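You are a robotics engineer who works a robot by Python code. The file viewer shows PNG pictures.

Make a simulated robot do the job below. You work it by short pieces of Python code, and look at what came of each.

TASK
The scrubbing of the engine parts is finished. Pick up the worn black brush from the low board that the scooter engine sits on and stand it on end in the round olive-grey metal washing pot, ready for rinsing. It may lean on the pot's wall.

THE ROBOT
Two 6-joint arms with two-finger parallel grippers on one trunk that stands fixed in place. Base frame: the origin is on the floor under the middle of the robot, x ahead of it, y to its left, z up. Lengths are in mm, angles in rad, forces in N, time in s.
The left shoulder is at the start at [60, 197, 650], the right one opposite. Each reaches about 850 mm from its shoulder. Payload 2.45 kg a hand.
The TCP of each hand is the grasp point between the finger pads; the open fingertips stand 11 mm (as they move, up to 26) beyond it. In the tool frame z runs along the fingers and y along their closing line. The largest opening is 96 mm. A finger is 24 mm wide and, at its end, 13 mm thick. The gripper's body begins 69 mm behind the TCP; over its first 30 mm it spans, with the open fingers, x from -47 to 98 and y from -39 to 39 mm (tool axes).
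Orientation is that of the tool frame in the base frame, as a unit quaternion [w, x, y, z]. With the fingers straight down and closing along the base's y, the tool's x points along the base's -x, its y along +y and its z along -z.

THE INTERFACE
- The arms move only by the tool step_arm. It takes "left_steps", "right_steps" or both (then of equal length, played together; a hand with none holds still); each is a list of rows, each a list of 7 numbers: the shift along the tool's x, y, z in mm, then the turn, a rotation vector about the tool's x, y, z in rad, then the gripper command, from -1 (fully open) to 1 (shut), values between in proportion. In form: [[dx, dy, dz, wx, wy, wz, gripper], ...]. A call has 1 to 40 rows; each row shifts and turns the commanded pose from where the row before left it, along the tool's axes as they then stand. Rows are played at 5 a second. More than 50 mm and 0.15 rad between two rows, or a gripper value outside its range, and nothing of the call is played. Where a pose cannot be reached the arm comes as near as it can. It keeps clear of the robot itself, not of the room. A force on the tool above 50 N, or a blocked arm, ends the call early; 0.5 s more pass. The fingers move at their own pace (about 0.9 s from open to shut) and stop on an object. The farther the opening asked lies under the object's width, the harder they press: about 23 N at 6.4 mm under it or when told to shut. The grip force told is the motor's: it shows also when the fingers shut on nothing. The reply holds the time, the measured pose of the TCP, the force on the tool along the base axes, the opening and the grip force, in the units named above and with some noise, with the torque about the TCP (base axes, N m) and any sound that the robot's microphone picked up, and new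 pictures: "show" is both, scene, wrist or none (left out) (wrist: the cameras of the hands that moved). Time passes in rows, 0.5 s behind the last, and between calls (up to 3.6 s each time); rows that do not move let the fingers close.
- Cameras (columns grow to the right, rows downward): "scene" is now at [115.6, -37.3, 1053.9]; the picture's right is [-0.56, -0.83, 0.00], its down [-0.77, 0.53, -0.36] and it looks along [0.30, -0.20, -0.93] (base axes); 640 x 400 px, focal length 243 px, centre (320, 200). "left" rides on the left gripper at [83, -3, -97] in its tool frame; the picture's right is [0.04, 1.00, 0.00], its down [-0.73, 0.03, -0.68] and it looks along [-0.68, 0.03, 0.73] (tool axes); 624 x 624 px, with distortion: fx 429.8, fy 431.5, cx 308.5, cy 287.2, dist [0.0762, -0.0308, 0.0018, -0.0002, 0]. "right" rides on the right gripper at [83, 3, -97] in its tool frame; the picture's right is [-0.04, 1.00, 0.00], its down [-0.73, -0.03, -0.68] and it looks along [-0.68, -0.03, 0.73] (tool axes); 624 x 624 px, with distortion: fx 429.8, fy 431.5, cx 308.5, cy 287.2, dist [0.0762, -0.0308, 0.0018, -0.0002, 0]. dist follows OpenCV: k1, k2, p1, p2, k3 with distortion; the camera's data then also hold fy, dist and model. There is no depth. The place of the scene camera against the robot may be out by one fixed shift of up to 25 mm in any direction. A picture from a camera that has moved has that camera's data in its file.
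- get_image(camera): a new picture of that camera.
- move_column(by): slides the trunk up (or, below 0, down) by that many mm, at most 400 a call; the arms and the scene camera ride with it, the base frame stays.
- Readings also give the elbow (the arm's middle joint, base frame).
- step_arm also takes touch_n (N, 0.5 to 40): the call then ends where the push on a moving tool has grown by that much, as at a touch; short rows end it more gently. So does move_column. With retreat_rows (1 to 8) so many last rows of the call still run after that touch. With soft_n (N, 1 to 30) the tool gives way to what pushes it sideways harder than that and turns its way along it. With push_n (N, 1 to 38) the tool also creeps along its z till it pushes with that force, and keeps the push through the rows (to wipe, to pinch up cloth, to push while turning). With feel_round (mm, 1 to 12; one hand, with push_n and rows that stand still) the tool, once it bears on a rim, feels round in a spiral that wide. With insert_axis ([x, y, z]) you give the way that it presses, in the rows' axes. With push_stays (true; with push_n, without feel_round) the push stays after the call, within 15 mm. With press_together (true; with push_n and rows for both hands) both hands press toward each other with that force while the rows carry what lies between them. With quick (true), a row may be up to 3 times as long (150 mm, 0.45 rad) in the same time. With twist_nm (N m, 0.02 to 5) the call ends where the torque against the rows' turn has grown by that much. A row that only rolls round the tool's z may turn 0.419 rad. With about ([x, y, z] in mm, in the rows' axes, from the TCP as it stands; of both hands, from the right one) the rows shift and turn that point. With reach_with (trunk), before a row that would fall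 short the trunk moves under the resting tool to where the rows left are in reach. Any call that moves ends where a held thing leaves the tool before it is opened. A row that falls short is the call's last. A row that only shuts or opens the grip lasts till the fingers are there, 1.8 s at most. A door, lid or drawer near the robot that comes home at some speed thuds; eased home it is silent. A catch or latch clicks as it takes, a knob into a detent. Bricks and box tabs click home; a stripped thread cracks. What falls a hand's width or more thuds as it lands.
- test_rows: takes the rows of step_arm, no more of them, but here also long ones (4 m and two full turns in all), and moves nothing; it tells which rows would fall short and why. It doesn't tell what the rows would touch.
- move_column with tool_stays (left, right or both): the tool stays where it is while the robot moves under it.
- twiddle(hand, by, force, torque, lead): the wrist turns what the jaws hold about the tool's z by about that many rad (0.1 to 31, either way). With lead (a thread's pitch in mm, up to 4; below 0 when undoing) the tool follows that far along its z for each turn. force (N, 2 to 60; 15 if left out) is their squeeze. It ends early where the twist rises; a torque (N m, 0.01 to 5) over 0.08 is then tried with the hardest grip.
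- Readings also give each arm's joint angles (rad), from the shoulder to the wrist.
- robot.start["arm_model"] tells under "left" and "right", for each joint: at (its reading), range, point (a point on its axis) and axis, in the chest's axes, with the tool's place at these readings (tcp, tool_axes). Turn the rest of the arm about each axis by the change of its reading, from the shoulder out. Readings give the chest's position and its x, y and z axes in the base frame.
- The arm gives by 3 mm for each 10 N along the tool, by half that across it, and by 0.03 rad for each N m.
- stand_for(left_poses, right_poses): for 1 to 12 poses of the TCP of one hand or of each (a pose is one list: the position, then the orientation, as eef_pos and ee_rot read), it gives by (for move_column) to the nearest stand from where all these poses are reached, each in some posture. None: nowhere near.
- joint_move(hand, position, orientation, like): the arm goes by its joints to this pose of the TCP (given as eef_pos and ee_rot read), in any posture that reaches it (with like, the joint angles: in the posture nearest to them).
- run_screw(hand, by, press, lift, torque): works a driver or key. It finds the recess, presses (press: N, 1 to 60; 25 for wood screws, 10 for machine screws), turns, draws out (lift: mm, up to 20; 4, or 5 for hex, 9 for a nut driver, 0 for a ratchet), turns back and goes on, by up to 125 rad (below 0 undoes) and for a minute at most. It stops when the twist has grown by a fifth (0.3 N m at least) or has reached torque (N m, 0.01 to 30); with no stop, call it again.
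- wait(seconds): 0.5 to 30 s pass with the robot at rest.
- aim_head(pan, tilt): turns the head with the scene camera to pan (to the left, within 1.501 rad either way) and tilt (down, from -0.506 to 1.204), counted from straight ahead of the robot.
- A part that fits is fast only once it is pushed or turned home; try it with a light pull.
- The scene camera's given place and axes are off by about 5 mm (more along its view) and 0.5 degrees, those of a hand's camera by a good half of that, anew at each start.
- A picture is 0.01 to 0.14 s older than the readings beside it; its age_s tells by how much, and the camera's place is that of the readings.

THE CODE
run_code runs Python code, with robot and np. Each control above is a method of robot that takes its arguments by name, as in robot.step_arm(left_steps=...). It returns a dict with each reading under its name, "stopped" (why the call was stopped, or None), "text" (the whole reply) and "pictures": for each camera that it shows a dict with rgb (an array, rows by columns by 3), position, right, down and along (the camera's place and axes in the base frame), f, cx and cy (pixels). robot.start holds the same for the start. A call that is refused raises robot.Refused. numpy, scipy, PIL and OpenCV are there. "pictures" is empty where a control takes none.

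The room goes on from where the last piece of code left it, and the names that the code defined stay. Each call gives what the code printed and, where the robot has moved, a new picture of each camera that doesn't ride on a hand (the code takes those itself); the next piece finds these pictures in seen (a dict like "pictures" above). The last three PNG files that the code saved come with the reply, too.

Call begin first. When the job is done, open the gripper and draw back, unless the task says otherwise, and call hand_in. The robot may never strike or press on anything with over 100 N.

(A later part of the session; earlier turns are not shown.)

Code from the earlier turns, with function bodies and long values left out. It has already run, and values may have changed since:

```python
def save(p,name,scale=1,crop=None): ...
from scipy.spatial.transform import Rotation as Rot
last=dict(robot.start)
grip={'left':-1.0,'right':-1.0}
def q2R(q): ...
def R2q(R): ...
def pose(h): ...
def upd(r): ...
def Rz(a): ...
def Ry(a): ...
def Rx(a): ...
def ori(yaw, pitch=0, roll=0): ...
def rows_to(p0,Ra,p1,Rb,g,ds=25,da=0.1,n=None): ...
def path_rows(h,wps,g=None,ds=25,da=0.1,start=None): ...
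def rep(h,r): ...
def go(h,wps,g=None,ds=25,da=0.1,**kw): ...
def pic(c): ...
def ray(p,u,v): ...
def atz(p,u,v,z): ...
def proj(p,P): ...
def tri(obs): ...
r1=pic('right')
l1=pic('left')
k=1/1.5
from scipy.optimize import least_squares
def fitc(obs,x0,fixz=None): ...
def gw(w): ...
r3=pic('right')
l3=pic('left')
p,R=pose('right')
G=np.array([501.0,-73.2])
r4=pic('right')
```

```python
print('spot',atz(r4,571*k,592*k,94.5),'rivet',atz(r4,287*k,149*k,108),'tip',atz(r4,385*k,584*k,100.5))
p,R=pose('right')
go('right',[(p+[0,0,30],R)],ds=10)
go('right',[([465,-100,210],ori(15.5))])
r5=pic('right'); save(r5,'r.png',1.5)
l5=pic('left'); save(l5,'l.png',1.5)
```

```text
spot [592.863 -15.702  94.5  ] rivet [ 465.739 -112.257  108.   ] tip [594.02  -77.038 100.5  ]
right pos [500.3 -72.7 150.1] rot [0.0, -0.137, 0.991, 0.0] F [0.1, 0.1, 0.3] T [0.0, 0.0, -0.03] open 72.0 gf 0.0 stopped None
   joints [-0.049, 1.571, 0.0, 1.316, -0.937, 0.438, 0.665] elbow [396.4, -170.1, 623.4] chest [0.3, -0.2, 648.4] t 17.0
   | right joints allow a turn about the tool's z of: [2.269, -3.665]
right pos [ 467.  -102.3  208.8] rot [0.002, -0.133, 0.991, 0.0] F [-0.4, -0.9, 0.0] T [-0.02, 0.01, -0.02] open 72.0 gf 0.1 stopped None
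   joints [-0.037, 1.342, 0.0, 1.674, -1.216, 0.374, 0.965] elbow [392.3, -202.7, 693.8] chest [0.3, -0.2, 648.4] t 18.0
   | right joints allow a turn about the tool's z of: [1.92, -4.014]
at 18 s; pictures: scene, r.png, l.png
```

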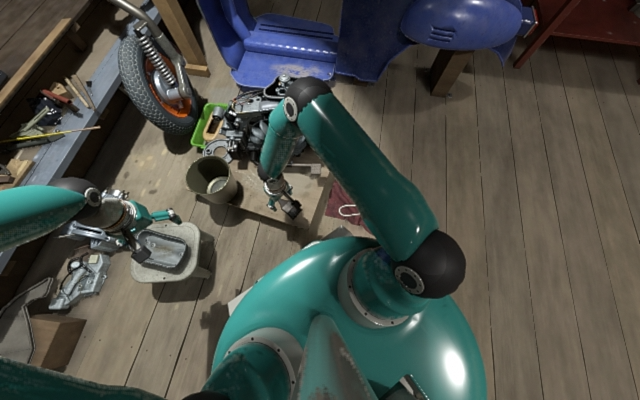

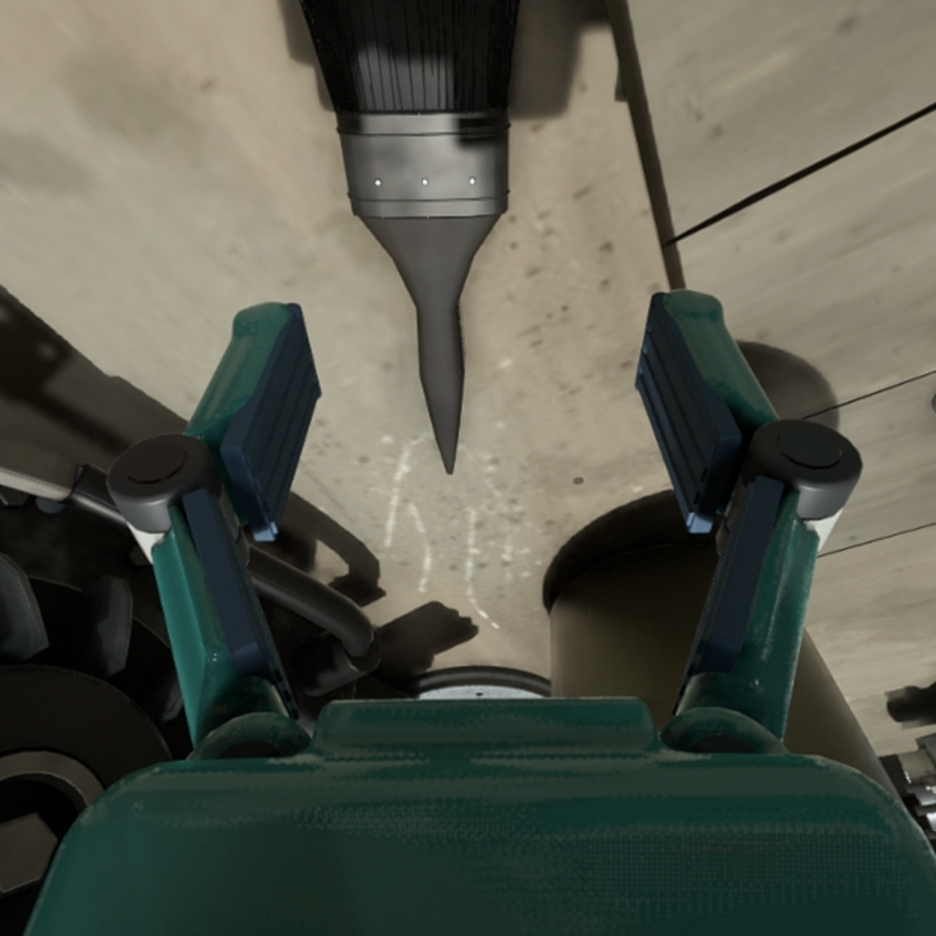

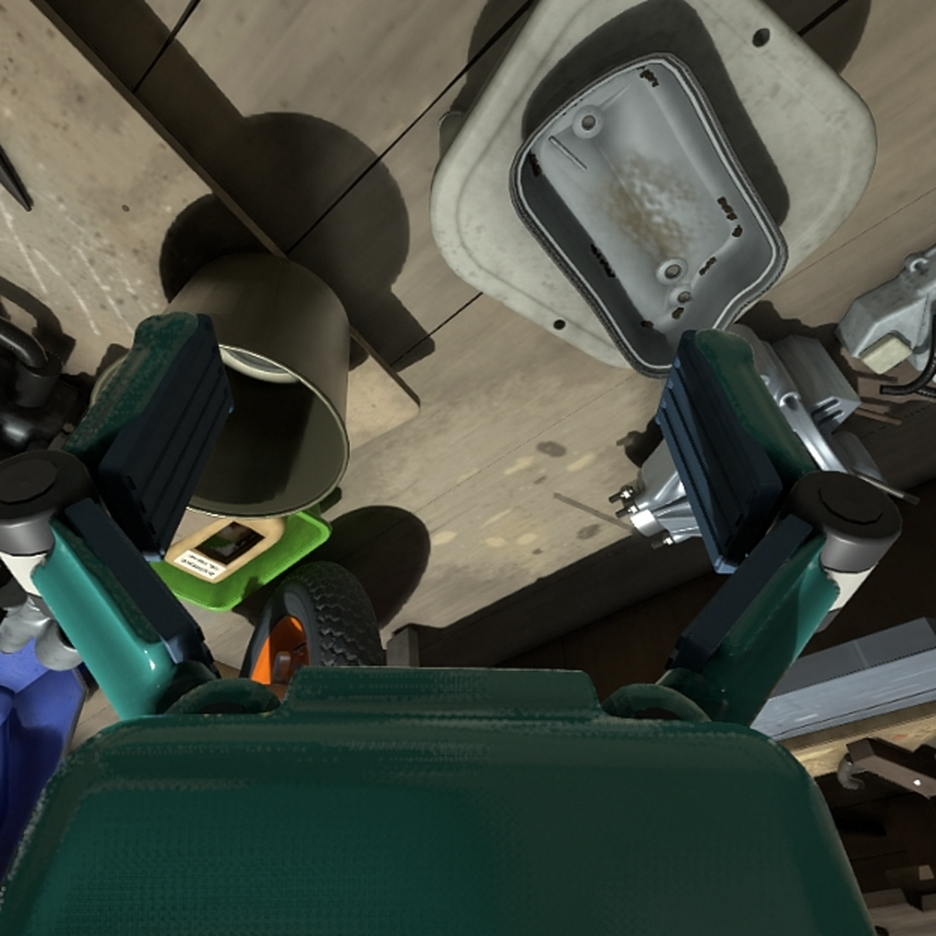

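```python
p,R=pose('right')
X={}
for n,(u,v,z) in dict(f1=(337,114,104),f2=(509,111,104),f3=(352,214,104),f4=(507,211,104),riv=(425,182,108),tip=(450,473,100.5),spot=(578,481,94.5)).items():
    X[n]=atz(r5,u*k,v*k,z); print(n,X[n],R.T@(X[n]-p))
print(tri([(r5,450*k,473*k),(l5,30*k,210*k)]))
Fc=(X['f1']+X['f2']+X['f3']+X['f4'])/4
d=X['tip']-Fc; yaw=np.degrees(np.arctan2(d[1],d[0])); print(Fc,yaw)
G=Fc[:2]+np.array([2,0.5])
go('right',[([*G,140],ori(yaw))],ds=15)
r6=pic('right'); save(r6,'r.png',1.5)
```

```text
f1 [ 453.807 -141.083  104.   ] [ 23.368 -33.877 104.726]
f2 [441.722 -92.943 104.   ] [ 22.332  15.746 104.704]
f3 [ 482.48  -133.801  104.   ] [ -6.21  -34.412 104.844]
f4 [470.193 -85.46  104.   ] [ -7.105  15.458 104.821]
riv [ 465.399 -112.966  108.   ] [  4.756  -9.813 100.787]
tip [597.591 -76.659 100.5  ] [-132.3     -9.641  108.831]
spot [595.424 -14.451  94.5  ] [-146.588   50.94   114.855]
(array([603.402, -76.111,  96.332]), [1.1, 1.1])
[ 462.05  -113.322  104.   ] 15.136044153831362
right pos [ 464.1 -113.   139.9] rot [0.001, -0.131, 0.991, 0.0] F [-0.1, 0.0, -0.4] T [-0.02, -0.02, -0.01] open 72.0 gf 0.1 stopped None
   joints [0.045, 1.522, 0.0, 1.513, -1.332, 0.36, 1.0] elbow [394.6, -203.4, 628.9] chest [0.3, -0.2, 648.5] t 19.3
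   | right joints allow a turn about the tool's z of: [1.92, -4.014]
at 19 s; pictures: scene, r.png
```

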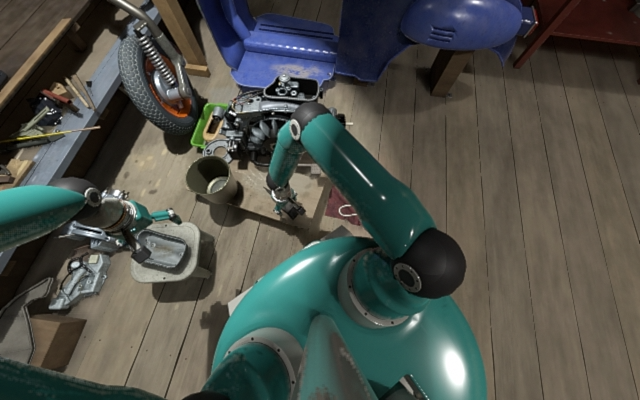

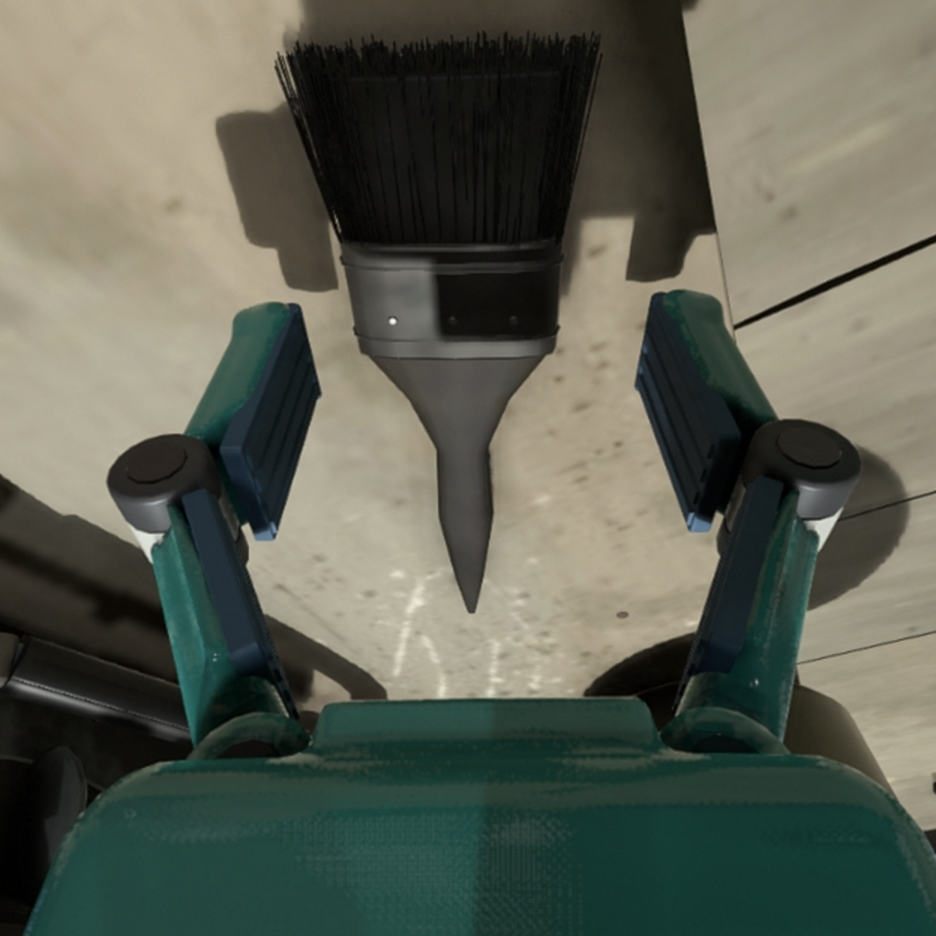

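```python
p,R=pose('right')
X={}
for n,(u,v,z) in dict(f1=(341,246,104),f2=(561,243,104),f3=(360,352,104),f4=(556,349,104),riv=(453,320,108),tip=(471,611,100.5),b1=(280,50,101),b2=(600,40,101),spot=(622,615,94.5)).items():
    X[n]=atz(r6,u*k,v*k,z); print(n,X[n],R.T@(X[n]-p))
Fc=(X['f1']+X['f2']+X['f3']+X['f4'])/4
off=R.T@(Fc-p); print(off)
r_=upd(robot.step_arm(right_steps=[[0,float(off[1]),0,0,0,0,grip['right']],[0,0,10,0,0,0,grip['right']],[0,0,5,0,0,0,grip['right']]])); rep('right',r_)
r_=upd(robot.step_arm(right_steps=[[0,0,1.5,0,0,0,grip['right']]]*14,touch_n=3)); rep('right',r_)
r7=pic('right'); save(r7,'r.png',1.5)
```

```text
f1 [ 453.971 -141.023  104.   ] [ 17.134 -24.419  35.872]
f2 [442.513 -94.088 104.   ] [16.002 23.881 35.862]
f3 [ 481.378 -133.716  104.   ] [-11.23  -24.484  35.929]
f4 [469.594 -86.084 104.   ] [-12.228  24.573  35.918]
riv [ 464.438 -113.522  108.   ] [-0.128 -0.584 31.9  ]
tip [595.598 -77.88  100.5  ] [-136.028   -0.245   39.67 ]
b1 [ 420.008 -155.491  101.   ] [ 53.696 -29.565  38.801]
b2 [405.447 -99.218 101.   ] [53.135 28.559 38.787]
spot [593.927 -15.939  94.5  ] [-150.498   60.005   45.683]
[ 2.42  -0.112 35.895]
right pos [ 461.7 -114.   123.5] rot [0.0, -0.132, 0.991, -0.001] F [-0.1, -0.5, 0.0] T [-0.02, 0.01, 0.05] open 72.0 gf 0.0 stopped None
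   joints [0.059, 1.566, 0.0, 1.463, -1.328, 0.36, 0.983] elbow [394.0, -203.5, 610.1] chest [0.3, -0.2, 648.4] t 20.3
   | right joints allow a turn about the tool's z of: [1.92, -4.014]
right pos [ 463.4 -111.   109.9] rot [-0.001, -0.132, 0.991, 0.0] F [0.6, -0.2, 3.2] T [0.0, 0.03, 0.07] open 72.0 gf 0.2 stopped stopped in row 12 (right hand): the force on the tool changed by as much as was asked; the commanded pose now lies on the row's line, as far along as the tool got
   joints [0.068, 1.609, 0.0, 1.408, -1.311, 0.361, 0.953] elbow [390.3, -199.1, 598.7] chest [0.2, -0.2, 648.4] t 23.2
   | right joints allow a turn about the tool's z of: [2.094, -4.014]
   | stopped in row 12 (right hand): the force on the tool changed by as much as was asked; the commanded pose now lies on the row's line, as far along as the tool got
at 23 s; pictures: scene, r.png
```

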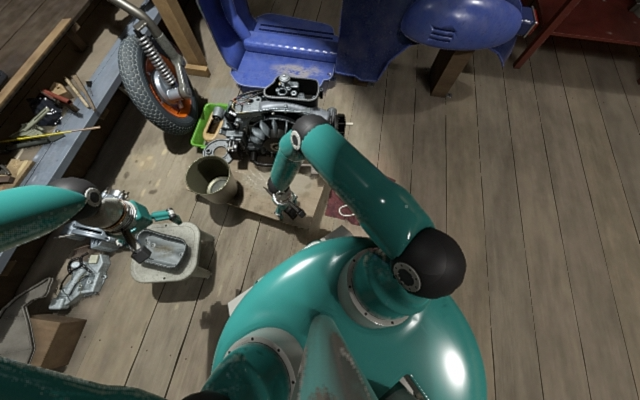

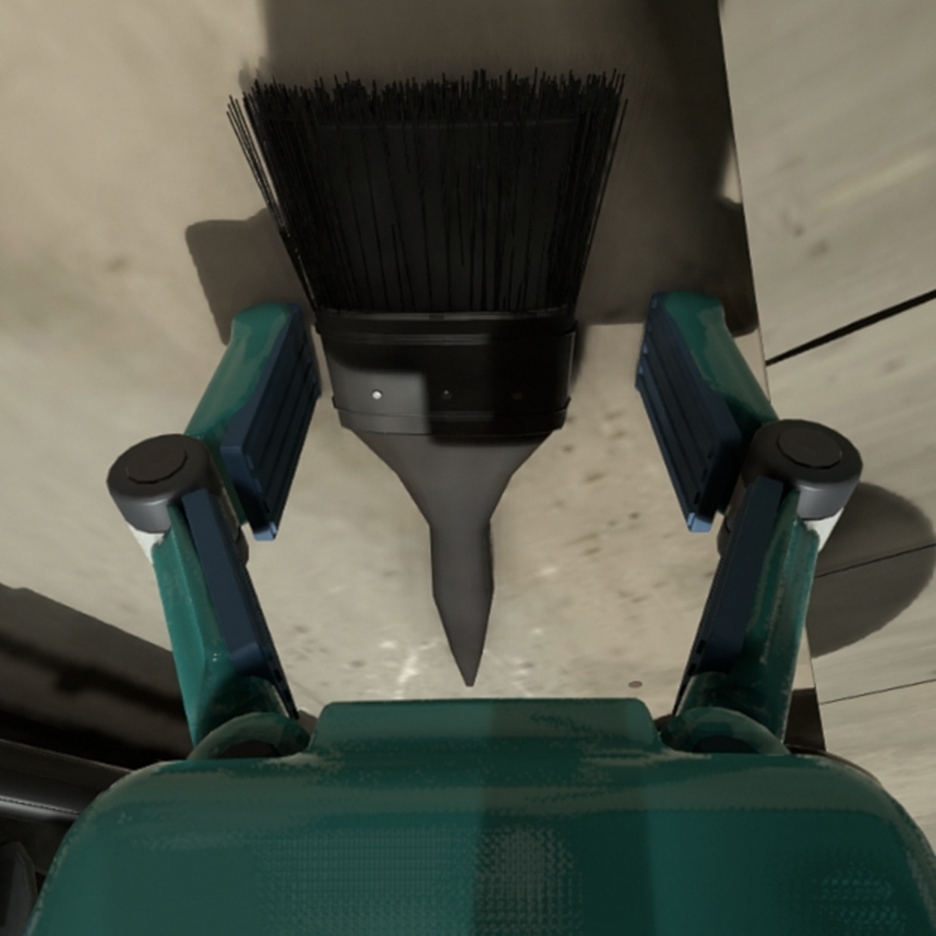

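```python
def rel(h,rows,**kw):
    rows=[[float(x) for x in r[:6]]+[float(r[6] if len(r)>6 else grip[h])] for r in rows]
    grip[h]=rows[-1][6]
    r=upd(robot.step_arm(**{h+'_steps':rows},**kw)); rep(h,r); return r
def totool(p,h):
    P,R=pose(h); q=dict(p)
    q['position']=R.T@(np.array(p['position'])-P)
    for n in('right','down','along'): q[n]=R.T@np.array(p[n])
    return q
t7=totool(r7,'right')
print(atz(t7,301*k,305*k,16),atz(t7,652*k,293*k,16),atz(t7,320*k,392*k,16),atz(t7,636*k,383*k,16))
print(atz(t7,316*k,322*k,6),atz(t7,577*k,320*k,6))
rel('right',[[0,0,-6,0,0,0],[0,-5,0,0,0,0],[0,0,0,0,0,0]])
rel('right',[[0,0,0,0,0,0,gw(w)] for w in (66,61,57,57)])
r8=pic('right'); save(r8,'r.png',1.5)
```

```text
[ 13.886 -32.021  16.   ] [14.006 37.54  16.   ] [ -8.478 -32.5    16.   ] [-8.497 37.752 16.   ]
[ 16.321 -26.897   6.   ] [15.008 21.597  6.   ]
right pos [ 463.  -116.7  114.8] rot [0.0, -0.133, 0.991, 0.0] F [-0.3, -0.4, 0.1] T [0.02, 0.02, 0.01] open 72.0 gf 0.1 stopped None
   joints [0.075, 1.588, 0.0, 1.429, -1.321, 0.36, 0.956] elbow [392.8, -206.3, 601.8] chest [0.3, -0.2, 648.4] t 24.0
   | right joints allow a turn about the tool's z of: [2.094, -3.84]
right pos [ 463.2 -116.8  114.3] rot [0.0, -0.133, 0.991, 0.0] F [-0.6, -0.4, 0.2] T [0.02, -0.01, -0.01] open 57.4 gf 0.1 stopped None
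   joints [0.075, 1.592, 0.0, 1.424, -1.307, 0.361, 0.942] elbow [392.0, -204.7, 602.3] chest [0.3, -0.2, 648.4] t 25.4
   | right joints allow a turn about the tool's z of: [2.094, -3.84]
at 25 s; pictures: scene, r.png
```

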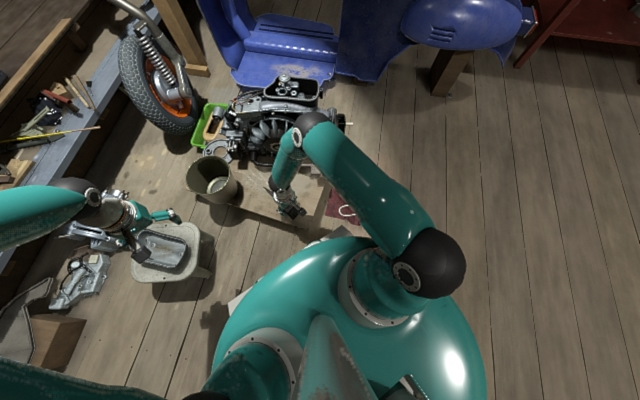

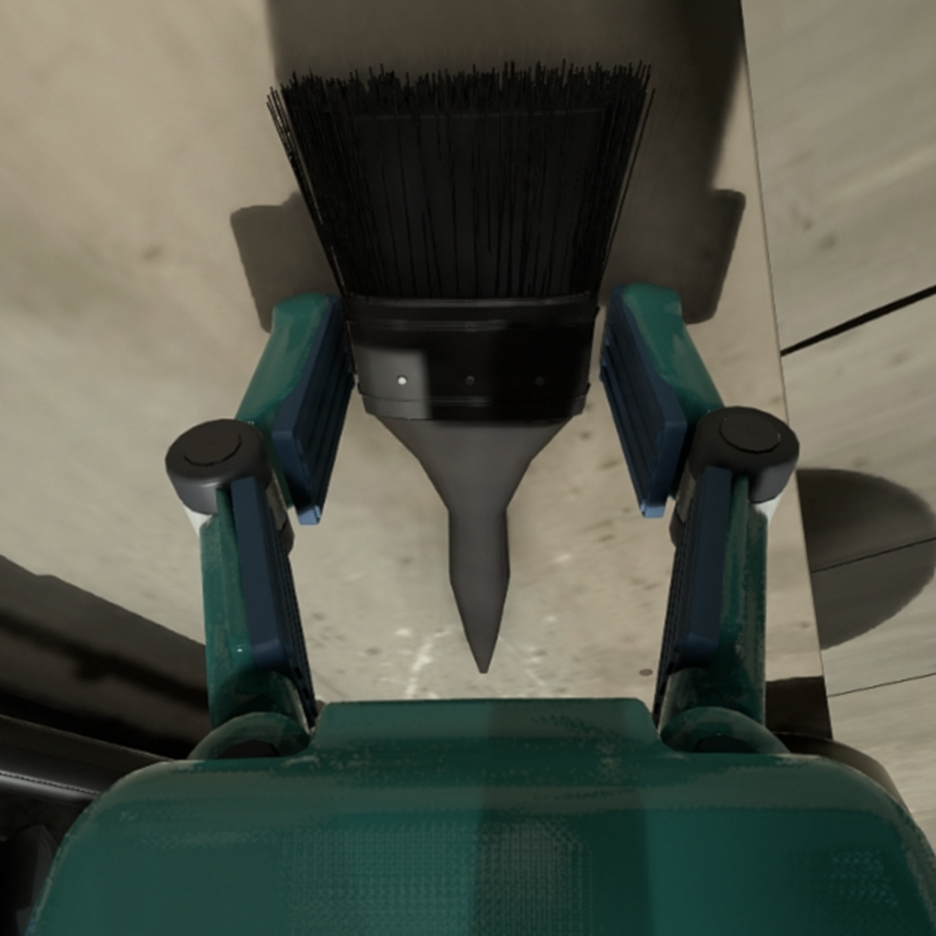

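```python
rel('right',[[0,0,0,0,0,0,gw(w)] for w in (53,49,45,40,36,36)])
rel('right',[[0,0,-3,0,0,0],[0,0,-5,0,0,0],[0,0,-10,0,0,0],[0,0,-12,0,0,0],[0,0,0,0,0,0],[0,0,0,0,0,0]])
r9=pic('right'); save(r9,'r.png',1.5)
```

```text
right pos [ 464.4 -115.4  116. ] rot [-0.001, -0.133, 0.991, -0.001] F [-1.1, 0.6, 2.6] T [-0.01, 0.02, 0.01] open 52.7 gf 21.0 stopped None
   joints [0.075, 1.59, 0.0, 1.422, -1.295, 0.365, 0.93] elbow [392.0, -204.7, 602.3] chest [0.2, -0.2, 648.4] t 27.4
   | right joints allow a turn about the tool's z of: [2.094, -3.84]
right pos [ 464.4 -116.8  146.6] rot [-0.002, -0.133, 0.991, -0.001] F [-0.5, -0.1, -0.7] T [-0.01, -0.03, 0.0] open 52.7 gf 21.2 stopped None
   joints [0.049, 1.503, 0.0, 1.52, -1.293, 0.365, 0.956] elbow [395.8, -207.6, 635.9] chest [0.3, -0.2, 648.4] t 28.7
   | right joints allow a turn about the tool's z of: [1.92, -4.014]
at 29 s; pictures: scene, r.png
```

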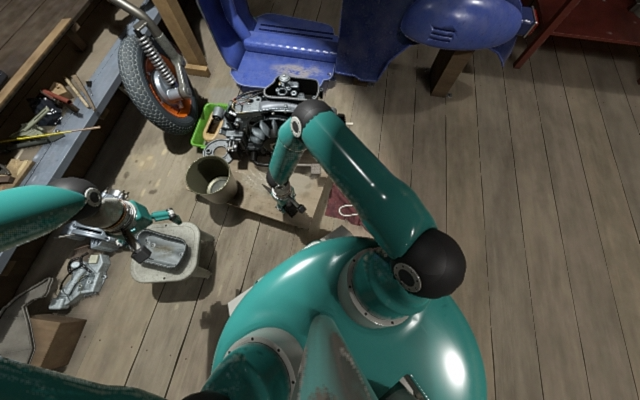

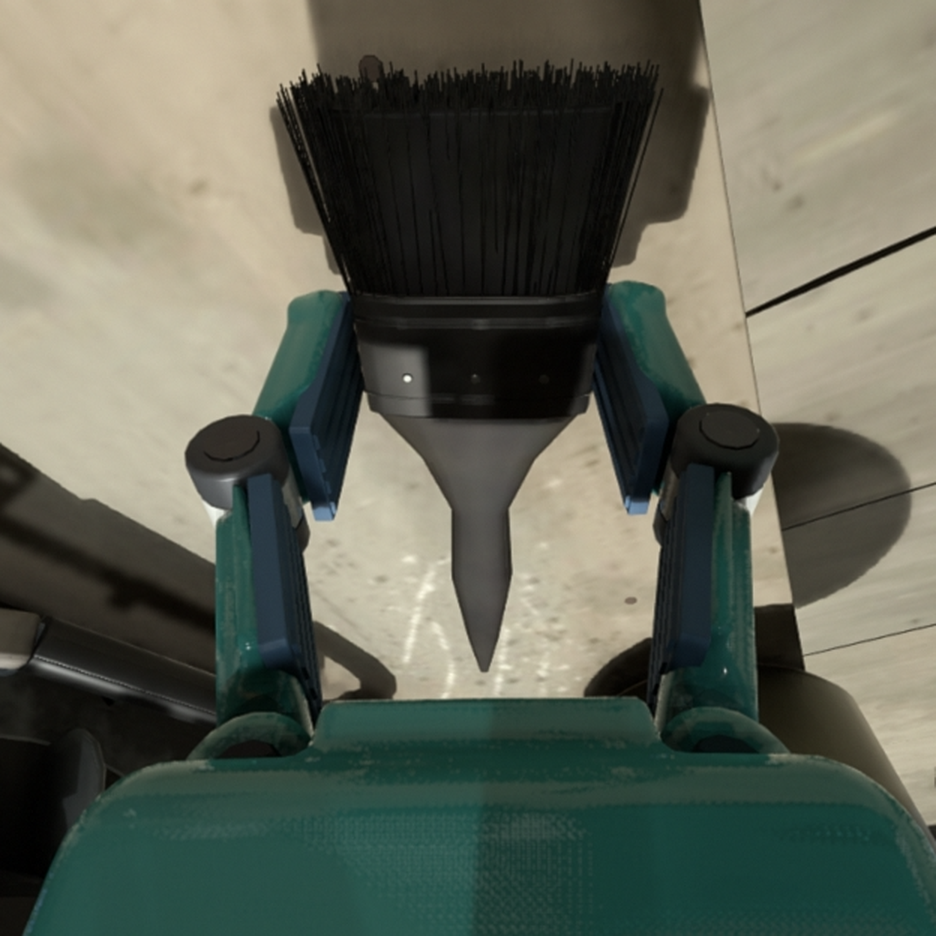

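```python
def test(h,wps,ds=25,da=0.1):
    rows=path_rows(h,wps,None,ds,da)
    t=robot.test_rows(**{h+'_steps':rows})['text']; print(len(rows),t)
for yw,pt in((30,90),(45,80),(60,75),(45,90)):
    test('right',[([464,-110,300],ori(15)),([500,-20,380],ori(yw,pt))])
    Rr=ori(yw,pt); B=np.array([500,-20,380])+Rr@np.array([-100,0,14.5])
    Rl=ori(yw,pt-90)
    print(B); test('left',[(B-Rl[:,2]*80,Rl),(B,Rl)])
```

```text
23 right hand would fall short: row 13, 14, 15, 16, 17, 18, 19, 20, 21, 22, 23 (row 13: joint 4 at its end (1 is at the shoulder); short by 5.0 mm and 0.087 rad; another posture of the arm reaches the last pose; with reach_with the robot looks for a place from which the rows are in reach)
[512.557 -12.75  480.   ]
15 every row is in reach
22 right hand would fall short: row 13, 14, 15, 16, 17, 18, 19, 20, 21, 22 (row 13: joint 4 at its end (1 is at the shoulder); short by 7.0 mm and 0.122 rad; another posture of the arm reaches the last pose; with reach_with the robot looks for a place from which the rows are in reach)
[522.376   2.376 475.963]
14 every row is in reach
22 right hand would fall short: row 13, 14, 15, 16, 17, 18, 19, 20, 21, 22 (row 13: joint 4 at its end (1 is at the shoulder); short by 7.0 mm and 0.087 rad; another posture of the arm reaches the last pose; with reach_with the robot looks for a place from which the rows are in reach)
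[519.944  14.544 472.84 ]
15 every row is in reach
24 right hand would fall short: row 13, 14, 15, 16, 17, 18, 19, 20, 21, 22, 23, 24 (row 13: joint 4 at its end (1 is at the shoulder); short by 6.0 mm and 0.122 rad; another posture of the arm reaches the last pose; with reach_with the robot looks for a place from which the rows are in reach)
[510.253  -9.747 480.   ]
15 every row is in reach
at 29 s; pictures: scene
```

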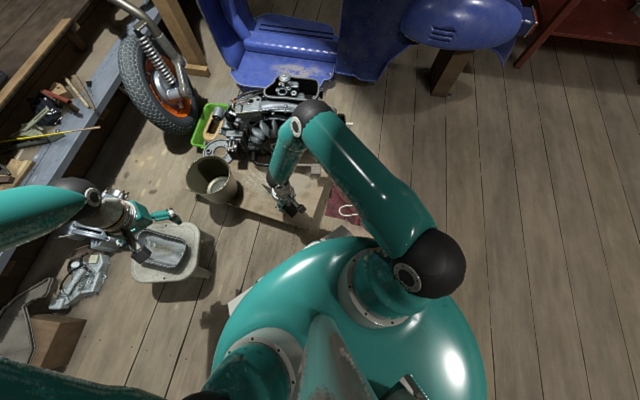

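```python
AM=robot.start['arm_model']
def fk(h,q,full=False):
    m=AM[h];Rm=np.eye(3);t=np.zeros(3);pts=[]
    for i in range(7):
        a=np.array(m['axis'][i]);P=np.array(m['point'][i])
        pts.append(Rm@P+t)
        if np.linalg.norm(a)<.5: continue
        Ri=Rot.from_rotvec(a/np.linalg.norm(a)*(q[i]-m['at'][i])).as_matrix()
        t=t+Rm@(P-Ri@P);Rm=Rm@Ri
    c=np.array(last['chest position'])
    T=Rm@np.array(m['tool_axes']).T
    if full: return np.array(pts)+c
    return Rm@np.array(m['tcp'])+t+c,T
def ik(h,p,R,q0):
    def f(q):
        P,T=fk(h,q); return np.r_[(P-p)/200,Rot.from_matrix(T@R.T).as_rotvec(),q[2]]
    s=least_squares(f,q0); return s.x,np.linalg.norm(s.fun)
def sim(h,wps,q0=None,n=6):
    q=np.array(last[h+'_joint angles'] if q0 is None else q0); p,R=fk(h,q)
    for p1,R1 in wps:
        p1=np.array(p1,float);rv=Rot.from_matrix(R.T@R1).as_rotvec()
        for i in range(1,n*2+1):
            s=i/n/2;q,e=ik(h,p+(p1-p)*s,R@Rot.from_rotvec(rv*s).as_matrix(),q)
            if i%4==0: print(q,round(e,3),'elbow',fk(h,q,True)[3].round(),'wrist',fk(h,q,True)[5].round())
        p,R=p1,R1
    return q
print(fk('right',last['right_joint angles'])[0],last['right_eef_pos'])
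for yw,pt,P in((90,80,[480,40,400]),(80,70,[480,40,400]),(75,75,[500,20,430])):
    print(yw,pt); sim('right',[([464,-110,330],ori(15)),([460,-80,400],ori(yw,10)),(P,ori(yw,pt))])
```

```text
[ 464.348 -116.224  147.765] [464.4, -116.8, 146.6]
90 80
[-0.007  1.337 -0.     1.68  -1.229  0.373  0.949] 0.0 elbow [ 394. -210.  692.] wrist [ 465. -114.  430.]
[-0.063  1.175 -0.     1.799 -1.087  0.397  0.857] 0.0 elbow [ 382. -211.  748.] wrist [ 464. -112.  491.]
[-0.119  1.018 -0.     1.879 -0.905  0.448  0.719] 0.0 elbow [ 361. -213.  799.] wrist [ 464. -110.  552.]
[-0.135  0.949  0.     1.932 -0.84   0.4    0.234] 0.0 elbow [ 350. -217.  820.] wrist [ 457. -112.  575.]
[-0.145  0.887  0.     1.955 -0.665  0.383 -0.363] 0.0 elbow [ 339. -222.  837.] wrist [ 456. -116.  597.]
[-0.157  0.837  0.     1.948 -0.436  0.42  -1.009] 0.0 elbow [ 329. -225.  851.] wrist [ 460. -118.  618.]
[-0.027  0.883  0.     1.929  0.638  0.395 -2.143] 0.0 elbow [ 341. -254.  827.] wrist [ 467. -162.  585.]
[ 0.079  1.033  0.     1.843  1.164  0.704 -2.725] 0.0 elbow [ 364. -268.  774.] wrist [ 473. -185.  522.]
[ 0.129  1.267  0.     1.667  1.328  1.085 -2.908] 0.0 elbow [ 387. -260.  698.] wrist [ 480. -178.  438.]
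80 70
[-0.007  1.337 -0.     1.68  -1.229  0.373  0.949] 0.0 elbow [ 394. -210.  692.] wrist [ 465. -114.  430.]
[-0.063  1.175 -0.     1.799 -1.087  0.397  0.857] 0.0 elbow [ 382. -211.  748.] wrist [ 464. -112.  491.]
[-0.119  1.018 -0.     1.879 -0.905  0.448  0.719] 0.0 elbow [ 361. -213.  799.] wrist [ 464. -110.  552.]
[-0.137  0.949  0.     1.936 -0.864  0.398  0.318] 0.0 elbow [ 350. -217.  820.] wrist [ 456. -111.  575.]
[-0.15   0.884 -0.     1.969 -0.724  0.369 -0.185] 0.0 elbow [ 338. -221.  838.] wrist [ 452. -115.  597.]
[-0.161  0.829 -0.     1.975 -0.504  0.38  -0.767] 0.0 elbow [ 327. -225.  853.] wrist [ 453. -118.  618.]
[-0.065  0.854 -0.     2.008  0.732  0.241 -2.056] 0.0 elbow [ 335. -247.  838.] wrist [ 447. -149.  592.]
[ 0.023  0.964  0.     1.987  1.482  0.516 -2.876] 0.0 elbow [ 355. -259.  800.] wrist [ 444. -167.  542.]
[ 0.077  1.148  0.     1.889  1.62   0.868 -3.082] 0.0 elbow [ 379. -256.  740.] wrist [ 444. -165.  476.]
75 75
[-0.007  1.337 -0.     1.68  -1.229  0.373  0.949] 0.0 elbow [ 394. -210.  692.] wrist [ 465. -114.  430.]
[-0.063  1.175 -0.     1.799 -1.087  0.397  0.857] 0.0 elbow [ 382. -211.  748.] wrist [ 464. -112.  491.]
[-0.119  1.018 -0.     1.879 -0.905  0.448  0.719] 0.0 elbow [ 361. -213.  799.] wrist [ 464. -110.  552.]
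[-0.139  0.949  0.     1.938 -0.876  0.398  0.36 ] 0.0 elbow [ 350. -216.  820.] wrist [ 455. -111.  575.]
[-0.153  0.883  0.     1.975 -0.756  0.363 -0.094] 0.0 elbow [ 338. -221.  839.] wrist [ 450. -114.  597.]
[-0.164  0.825  0.     1.988 -0.548  0.363 -0.636] 0.0 elbow [ 326. -225.  854.] wrist [ 450. -117.  618.]
[-0.048  0.822  0.     2.034  0.915  0.226 -2.175] 0.0 elbow [ 329. -255.  844.] wrist [ 443. -159.  599.]
[ 0.058  0.917  0.     2.015  1.572  0.563 -2.92 ] 0.0 elbow [ 347. -273.  809.] wrist [ 441. -185.  552.]
[ 0.119  1.097 -0.     1.911  1.666  0.953 -3.087] 0.0 elbow [ 372. -274.  751.] wrist [ 445. -187.  487.]
at 29 s; pictures: none, as the robot has not moved
```

```python
wps=[([464,-110,330],ori(15)),([470,-80,400],ori(90,10)),([490,10,400],ori(90,68))]
sim('right',wps)
test('right',wps)
Rr=ori(90,68); B=np.array([490,10,400])+Rr@np.array([-100,0,14.5]); print(B)
for roll in (0,180):
    Rl=ori(90,-22,roll)
    print(roll); sim('left',[(B-Rl[:,2]*90,Rl),(B,Rl)])
```

```text
[-0.007  1.337 -0.     1.68  -1.229  0.373  0.949] 0.0 elbow [ 394. -210.  692.] wrist [ 465. -114.  430.]
[-0.063  1.175 -0.     1.799 -1.087  0.397  0.857] 0.0 elbow [ 382. -211.  748.] wrist [ 464. -112.  491.]
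[-0.119  1.018 -0.     1.879 -0.905  0.448  0.719] 0.0 elbow [ 361. -213.  799.] wrist [ 464. -110.  552.]
[-0.134  0.953  0.     1.918 -0.823  0.407  0.215] 0.0 elbow [ 351. -217.  819.] wrist [ 460. -112.  575.]
[-0.143  0.896  0.     1.927 -0.637  0.399 -0.395] 0.0 elbow [ 340. -222.  835.] wrist [ 462. -116.  597.]
[-0.153  0.851 -0.     1.906 -0.412  0.445 -1.04 ] 0.0 elbow [ 332. -225.  847.] wrist [ 470. -118.  618.]
[-0.04   0.88  -0.     1.89   0.428  0.398 -1.928] 0.0 elbow [ 340. -251.  829.] wrist [ 477. -159.  593.]
[ 0.06   0.981  0.     1.83   0.991  0.608 -2.536] 0.0 elbow [ 357. -268.  791.] wrist [ 483. -186.  546.]
[ 0.129  1.145 -0.     1.712  1.208  0.907 -2.779] 0.0 elbow [ 377. -272.  736.] wrist [ 490. -195.  483.]
33 every row is in reach
[490.     60.905 487.287]
0
[-0.03   0.609 -0.     1.836 -0.32   0.798  0.798] 0.0 elbow [280. 278. 891.] wrist [490. 205. 710.]
[-0.081  0.574  0.     1.775 -0.108  0.872  1.207] 0.0 elbow [271. 271. 902.] wrist [498. 194. 744.]
[-0.142  0.519 -0.     1.772  0.045  0.847  1.683] 0.0 elbow [254. 265. 916.] wrist [490. 178. 776.]
[-0.144  0.573 -0.     1.801  0.049  0.764  1.68 ] 0.0 elbow [269. 259. 907.] wrist [490. 166. 748.]
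[-0.146  0.631  0.     1.821  0.053  0.685  1.676] 0.0 elbow [283. 252. 896.] wrist [490. 155. 721.]
[-0.149  0.695 -0.     1.832  0.059  0.611  1.672] 0.0 elbow [299. 244. 883.] wrist [490. 144. 693.]
180
[-0.032  0.543  0.     1.971 -0.414  0.6   -0.156] 0.0 elbow [263. 283. 904.] wrist [459. 205. 709.]
[-0.086  0.503 -0.     1.911 -0.149  0.668 -0.851] 0.0 elbow [251. 276. 915.] wrist [467. 194. 744.]
[-0.142  0.519 -0.     1.772  0.045  0.847 -1.459] 0.0 elbow [255. 265. 916.] wrist [490. 178. 776.]
[-0.144  0.573  0.     1.801  0.049  0.764 -1.462] 0.0 elbow [269. 258. 907.] wrist [490. 166. 748.]
[-0.146  0.631 -0.     1.821  0.053  0.685 -1.465] 0.0 elbow [283. 252. 896.] wrist [490. 155. 721.]
[-0.149  0.695 -0.     1.832  0.059  0.611 -1.47 ] 0.0 elbow [299. 244. 883.] wrist [490. 144. 693.]
at 29 s; pictures: scene
```

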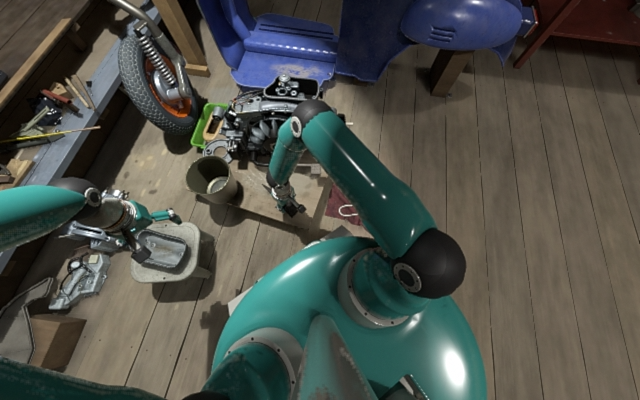

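```python
Rl=ori(90,-22,180)
go('left',[([490,190,600],Rl)],g=gw(60),da=0.12)
go('right',wps)
r10=pic('right'); save(r10,'r.png',1.5)
l10=pic('left'); save(l10,'l.png',1.5)
```

```text
left pos [489.8 190.2 599.6] rot [0.135, 0.698, 0.691, -0.133] F [-0.5, 0.2, 0.0] T [-0.02, 0.03, -0.05] open 60.2 gf 0.0 stopped None
   joints [0.038, 0.415, 0.0, 1.703, 0.037, 1.021, -1.637] elbow [226.8, 305.8, 922.4] chest [0.2, -0.2, 648.4] t 32.0
   | left joints allow a turn about the tool's z of: [1.396, -4.538]
right pos [488.4  10.5 397.3] rot [0.399, -0.582, 0.588, 0.395] F [-0.3, -0.6, -0.5] T [0.0, -0.01, -0.01] open 52.7 gf 20.9 stopped None
   joints [0.131, 1.141, 0.0, 1.724, 1.223, 0.906, -2.794] elbow [375.3, -274.3, 736.4] chest [0.3, -0.2, 648.4] t 39.0
   | right joints allow a turn about the tool's z of: [5.76, -0.175]
at 39 s; pictures: scene, r.png, l.png
```

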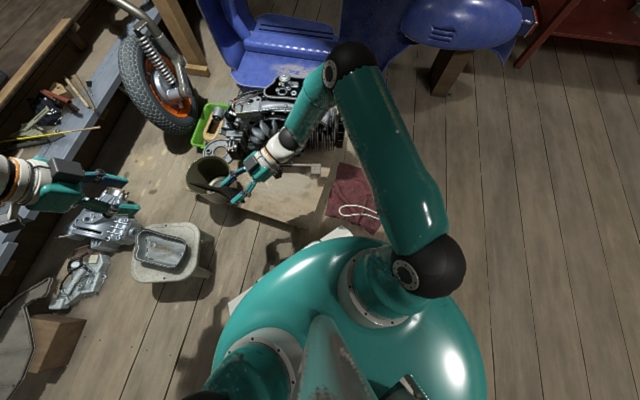

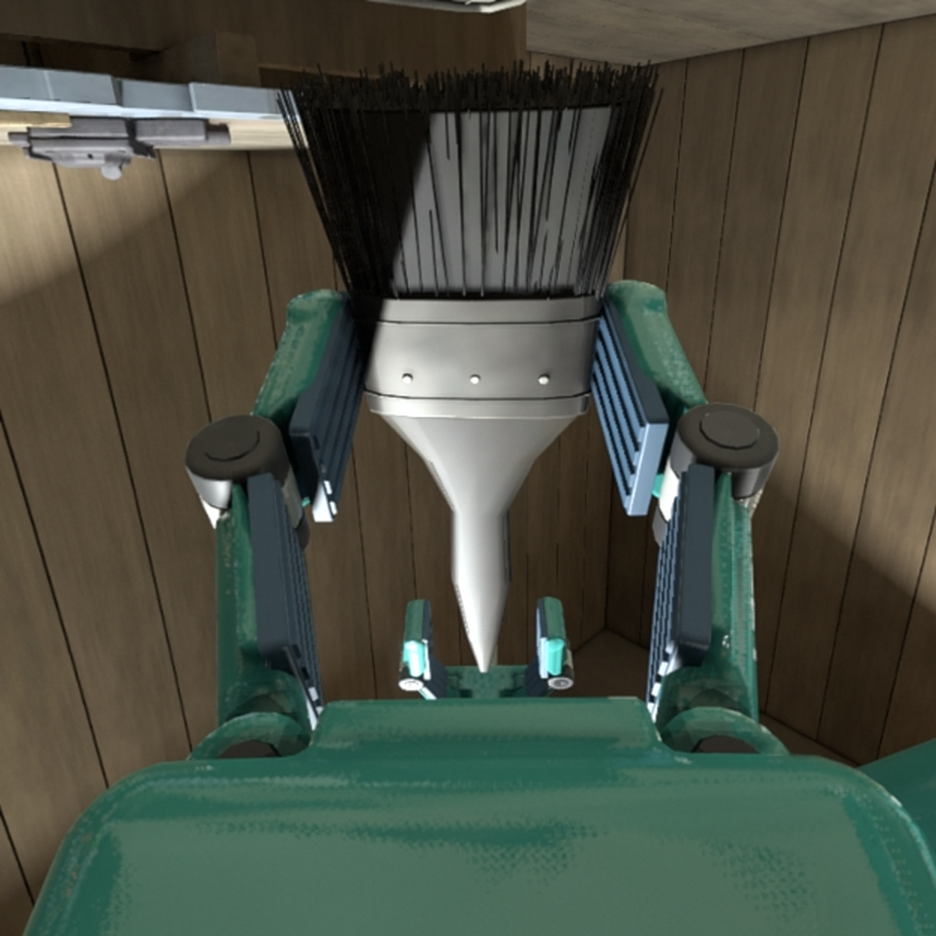

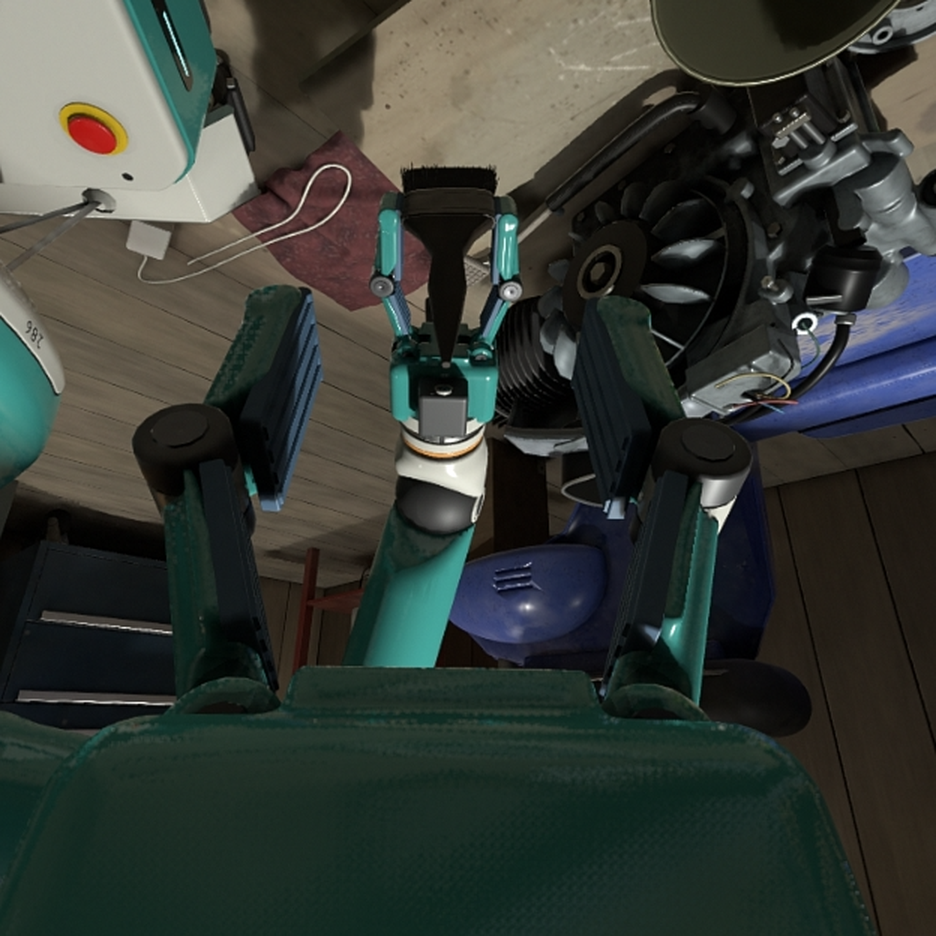

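```python
pr,Rr=pose('right')
t10=totool(r10,'right')
print('tip in right tool',atz(t10,485*k,671*k,15.3))
T,e=tri([(r10,485*k,671*k),(l10,446*k,364*k)]); print(T,e,Rr.T@(T-pr))
def brushpt(s,off=0): 
    pr,Rr=pose('right'); return pr+Rr@np.array([54-s,0,14.7+off])
Rl=ori(90,-22,180)
go('left',[(brushpt(250),Rl)],g=gw(45))
r11=pic('right'); save(r11,'r.png',1.5)
l11=pic('left'); save(l11,'l.png',1.5)
```

```text
tip in right tool [-141.455    0.123   15.3  ]
[488.437  78.769 524.727] [0.6, 0.6] [-143.63     0.67    16.373]
left pos [490.1  96.2 574.7] rot [0.132, 0.695, 0.693, -0.137] F [0.4, 0.1, 0.2] T [-0.02, -0.01, -0.01] open 44.9 gf 0.1 stopped None
   joints [-0.143, 0.51, 0.0, 1.766, 0.045, 0.866, -1.457] elbow [250.6, 265.1, 918.5] chest [0.2, -0.2, 648.4] t 40.2
   | left joints allow a turn about the tool's z of: [1.571, -4.363]
at 40 s; pictures: scene, r.png, l.png
```

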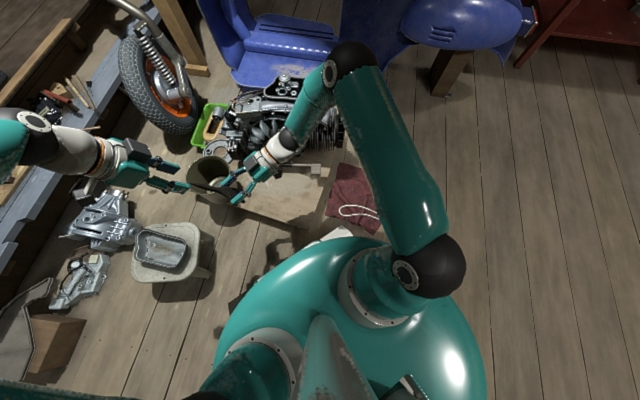

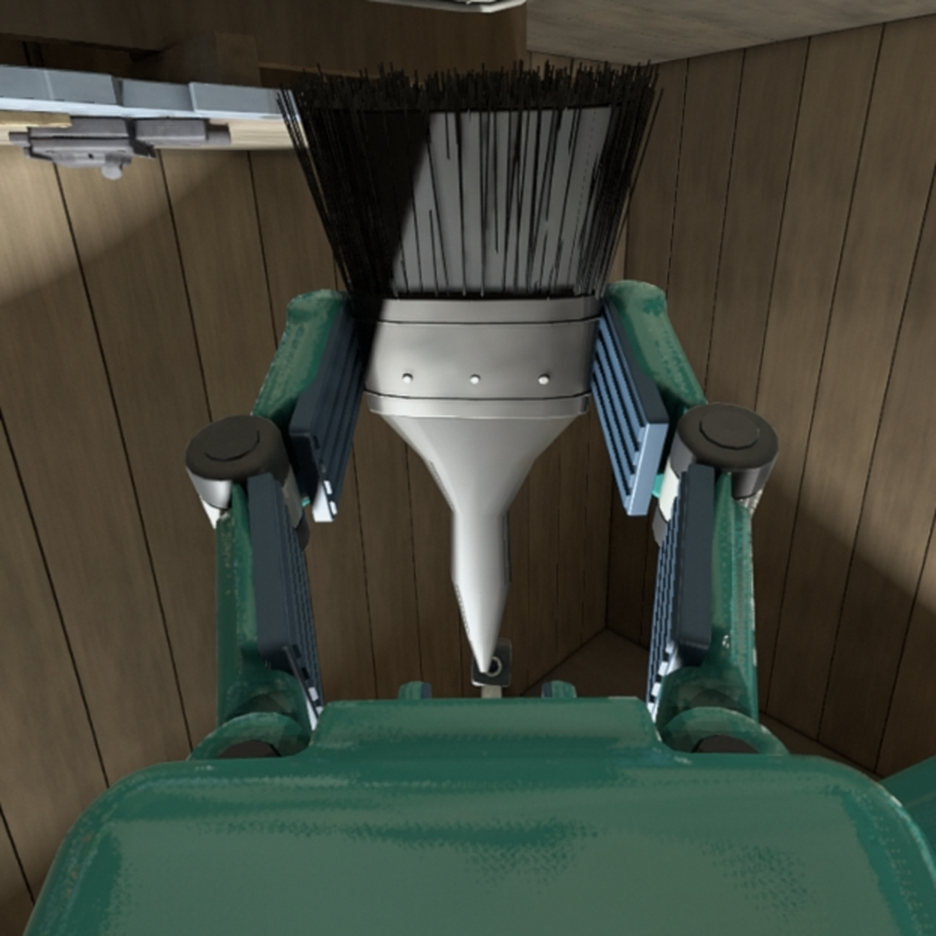

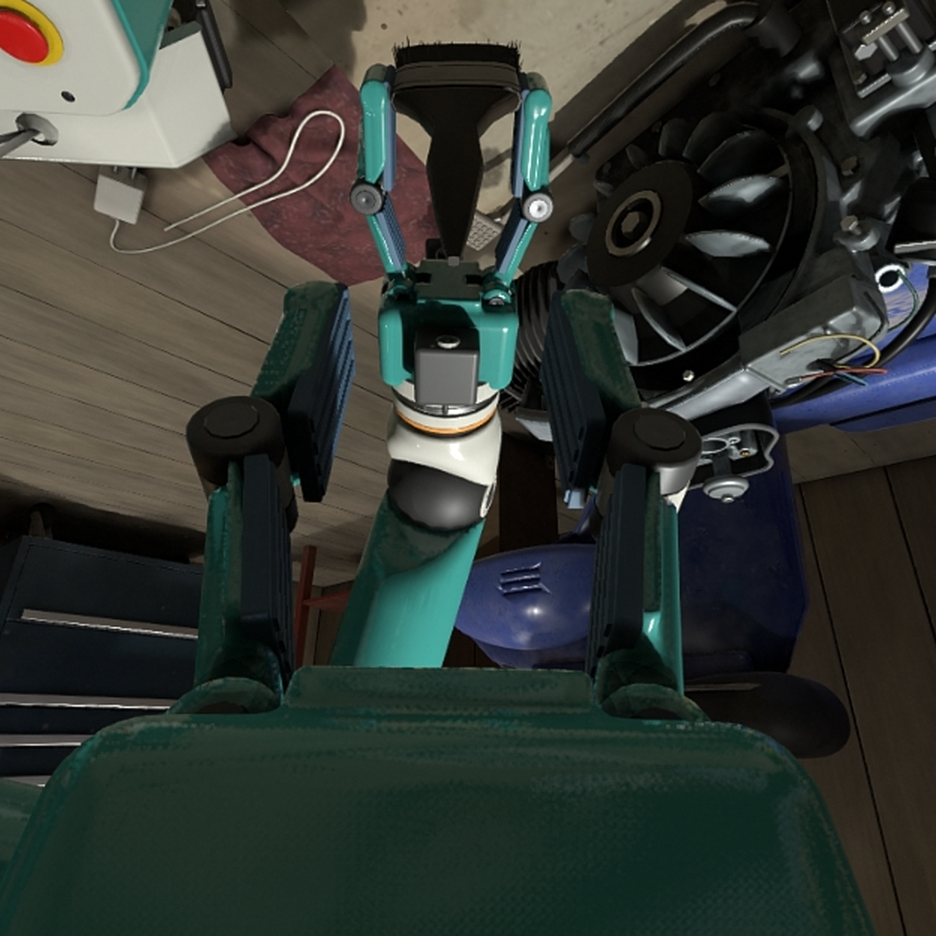

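```python
T,e=tri([(r11,485*k,671*k),(l10,446*k,364*k),(l11,453*k,261*k)]); pl,RL=pose('left'); print(T,e,RL.T@(T-pl))
go('left',[(brushpt(190,-2),Rl)],ds=12)
go('left',[(brushpt(150,-2),Rl)],ds=5,touch_n=4)
pl,RL=pose('left'); print(RL.T@(brushpt(137)-pl),RL.T@(brushpt(0)-pl))
r12=pic('right'); save(r12,'r.png',1.5)
l12=pic('left'); save(l12,'l.png',1.5)
```

```text
[487.842  77.871 524.183] [0.9, 0.0, 1.0] [ 1.867 -1.859 53.722]
left pos [488.4  72.3 515.7] rot [0.136, 0.693, 0.696, -0.133] F [0.8, -0.2, -0.1] T [0.01, 0.02, -0.02] open 44.9 gf 0.1 stopped None
   joints [-0.15, 0.616, 0.0, 1.836, 0.051, 0.677, -1.457] elbow [280.4, 251.0, 898.3] chest [0.3, -0.2, 648.4] t 41.7
   | left joints allow a turn about the tool's z of: [1.571, -4.363]
left pos [489.2  58.  483. ] rot [0.137, 0.695, 0.693, -0.134] F [0.0, 0.1, 0.5] T [0.01, 0.01, -0.03] open 44.9 gf 0.0 stopped None
   joints [-0.155, 0.698, 0.0, 1.841, 0.058, 0.593, -1.468] elbow [300.8, 240.6, 883.3] chest [0.3, -0.2, 648.4] t 43.8
   | left joints allow a turn about the tool's z of: [1.396, -4.363]
[ 2.4   -0.543 14.01 ] [  3.134  -1.839 151.002]
at 44 s; pictures: scene, r.png, l.png
```

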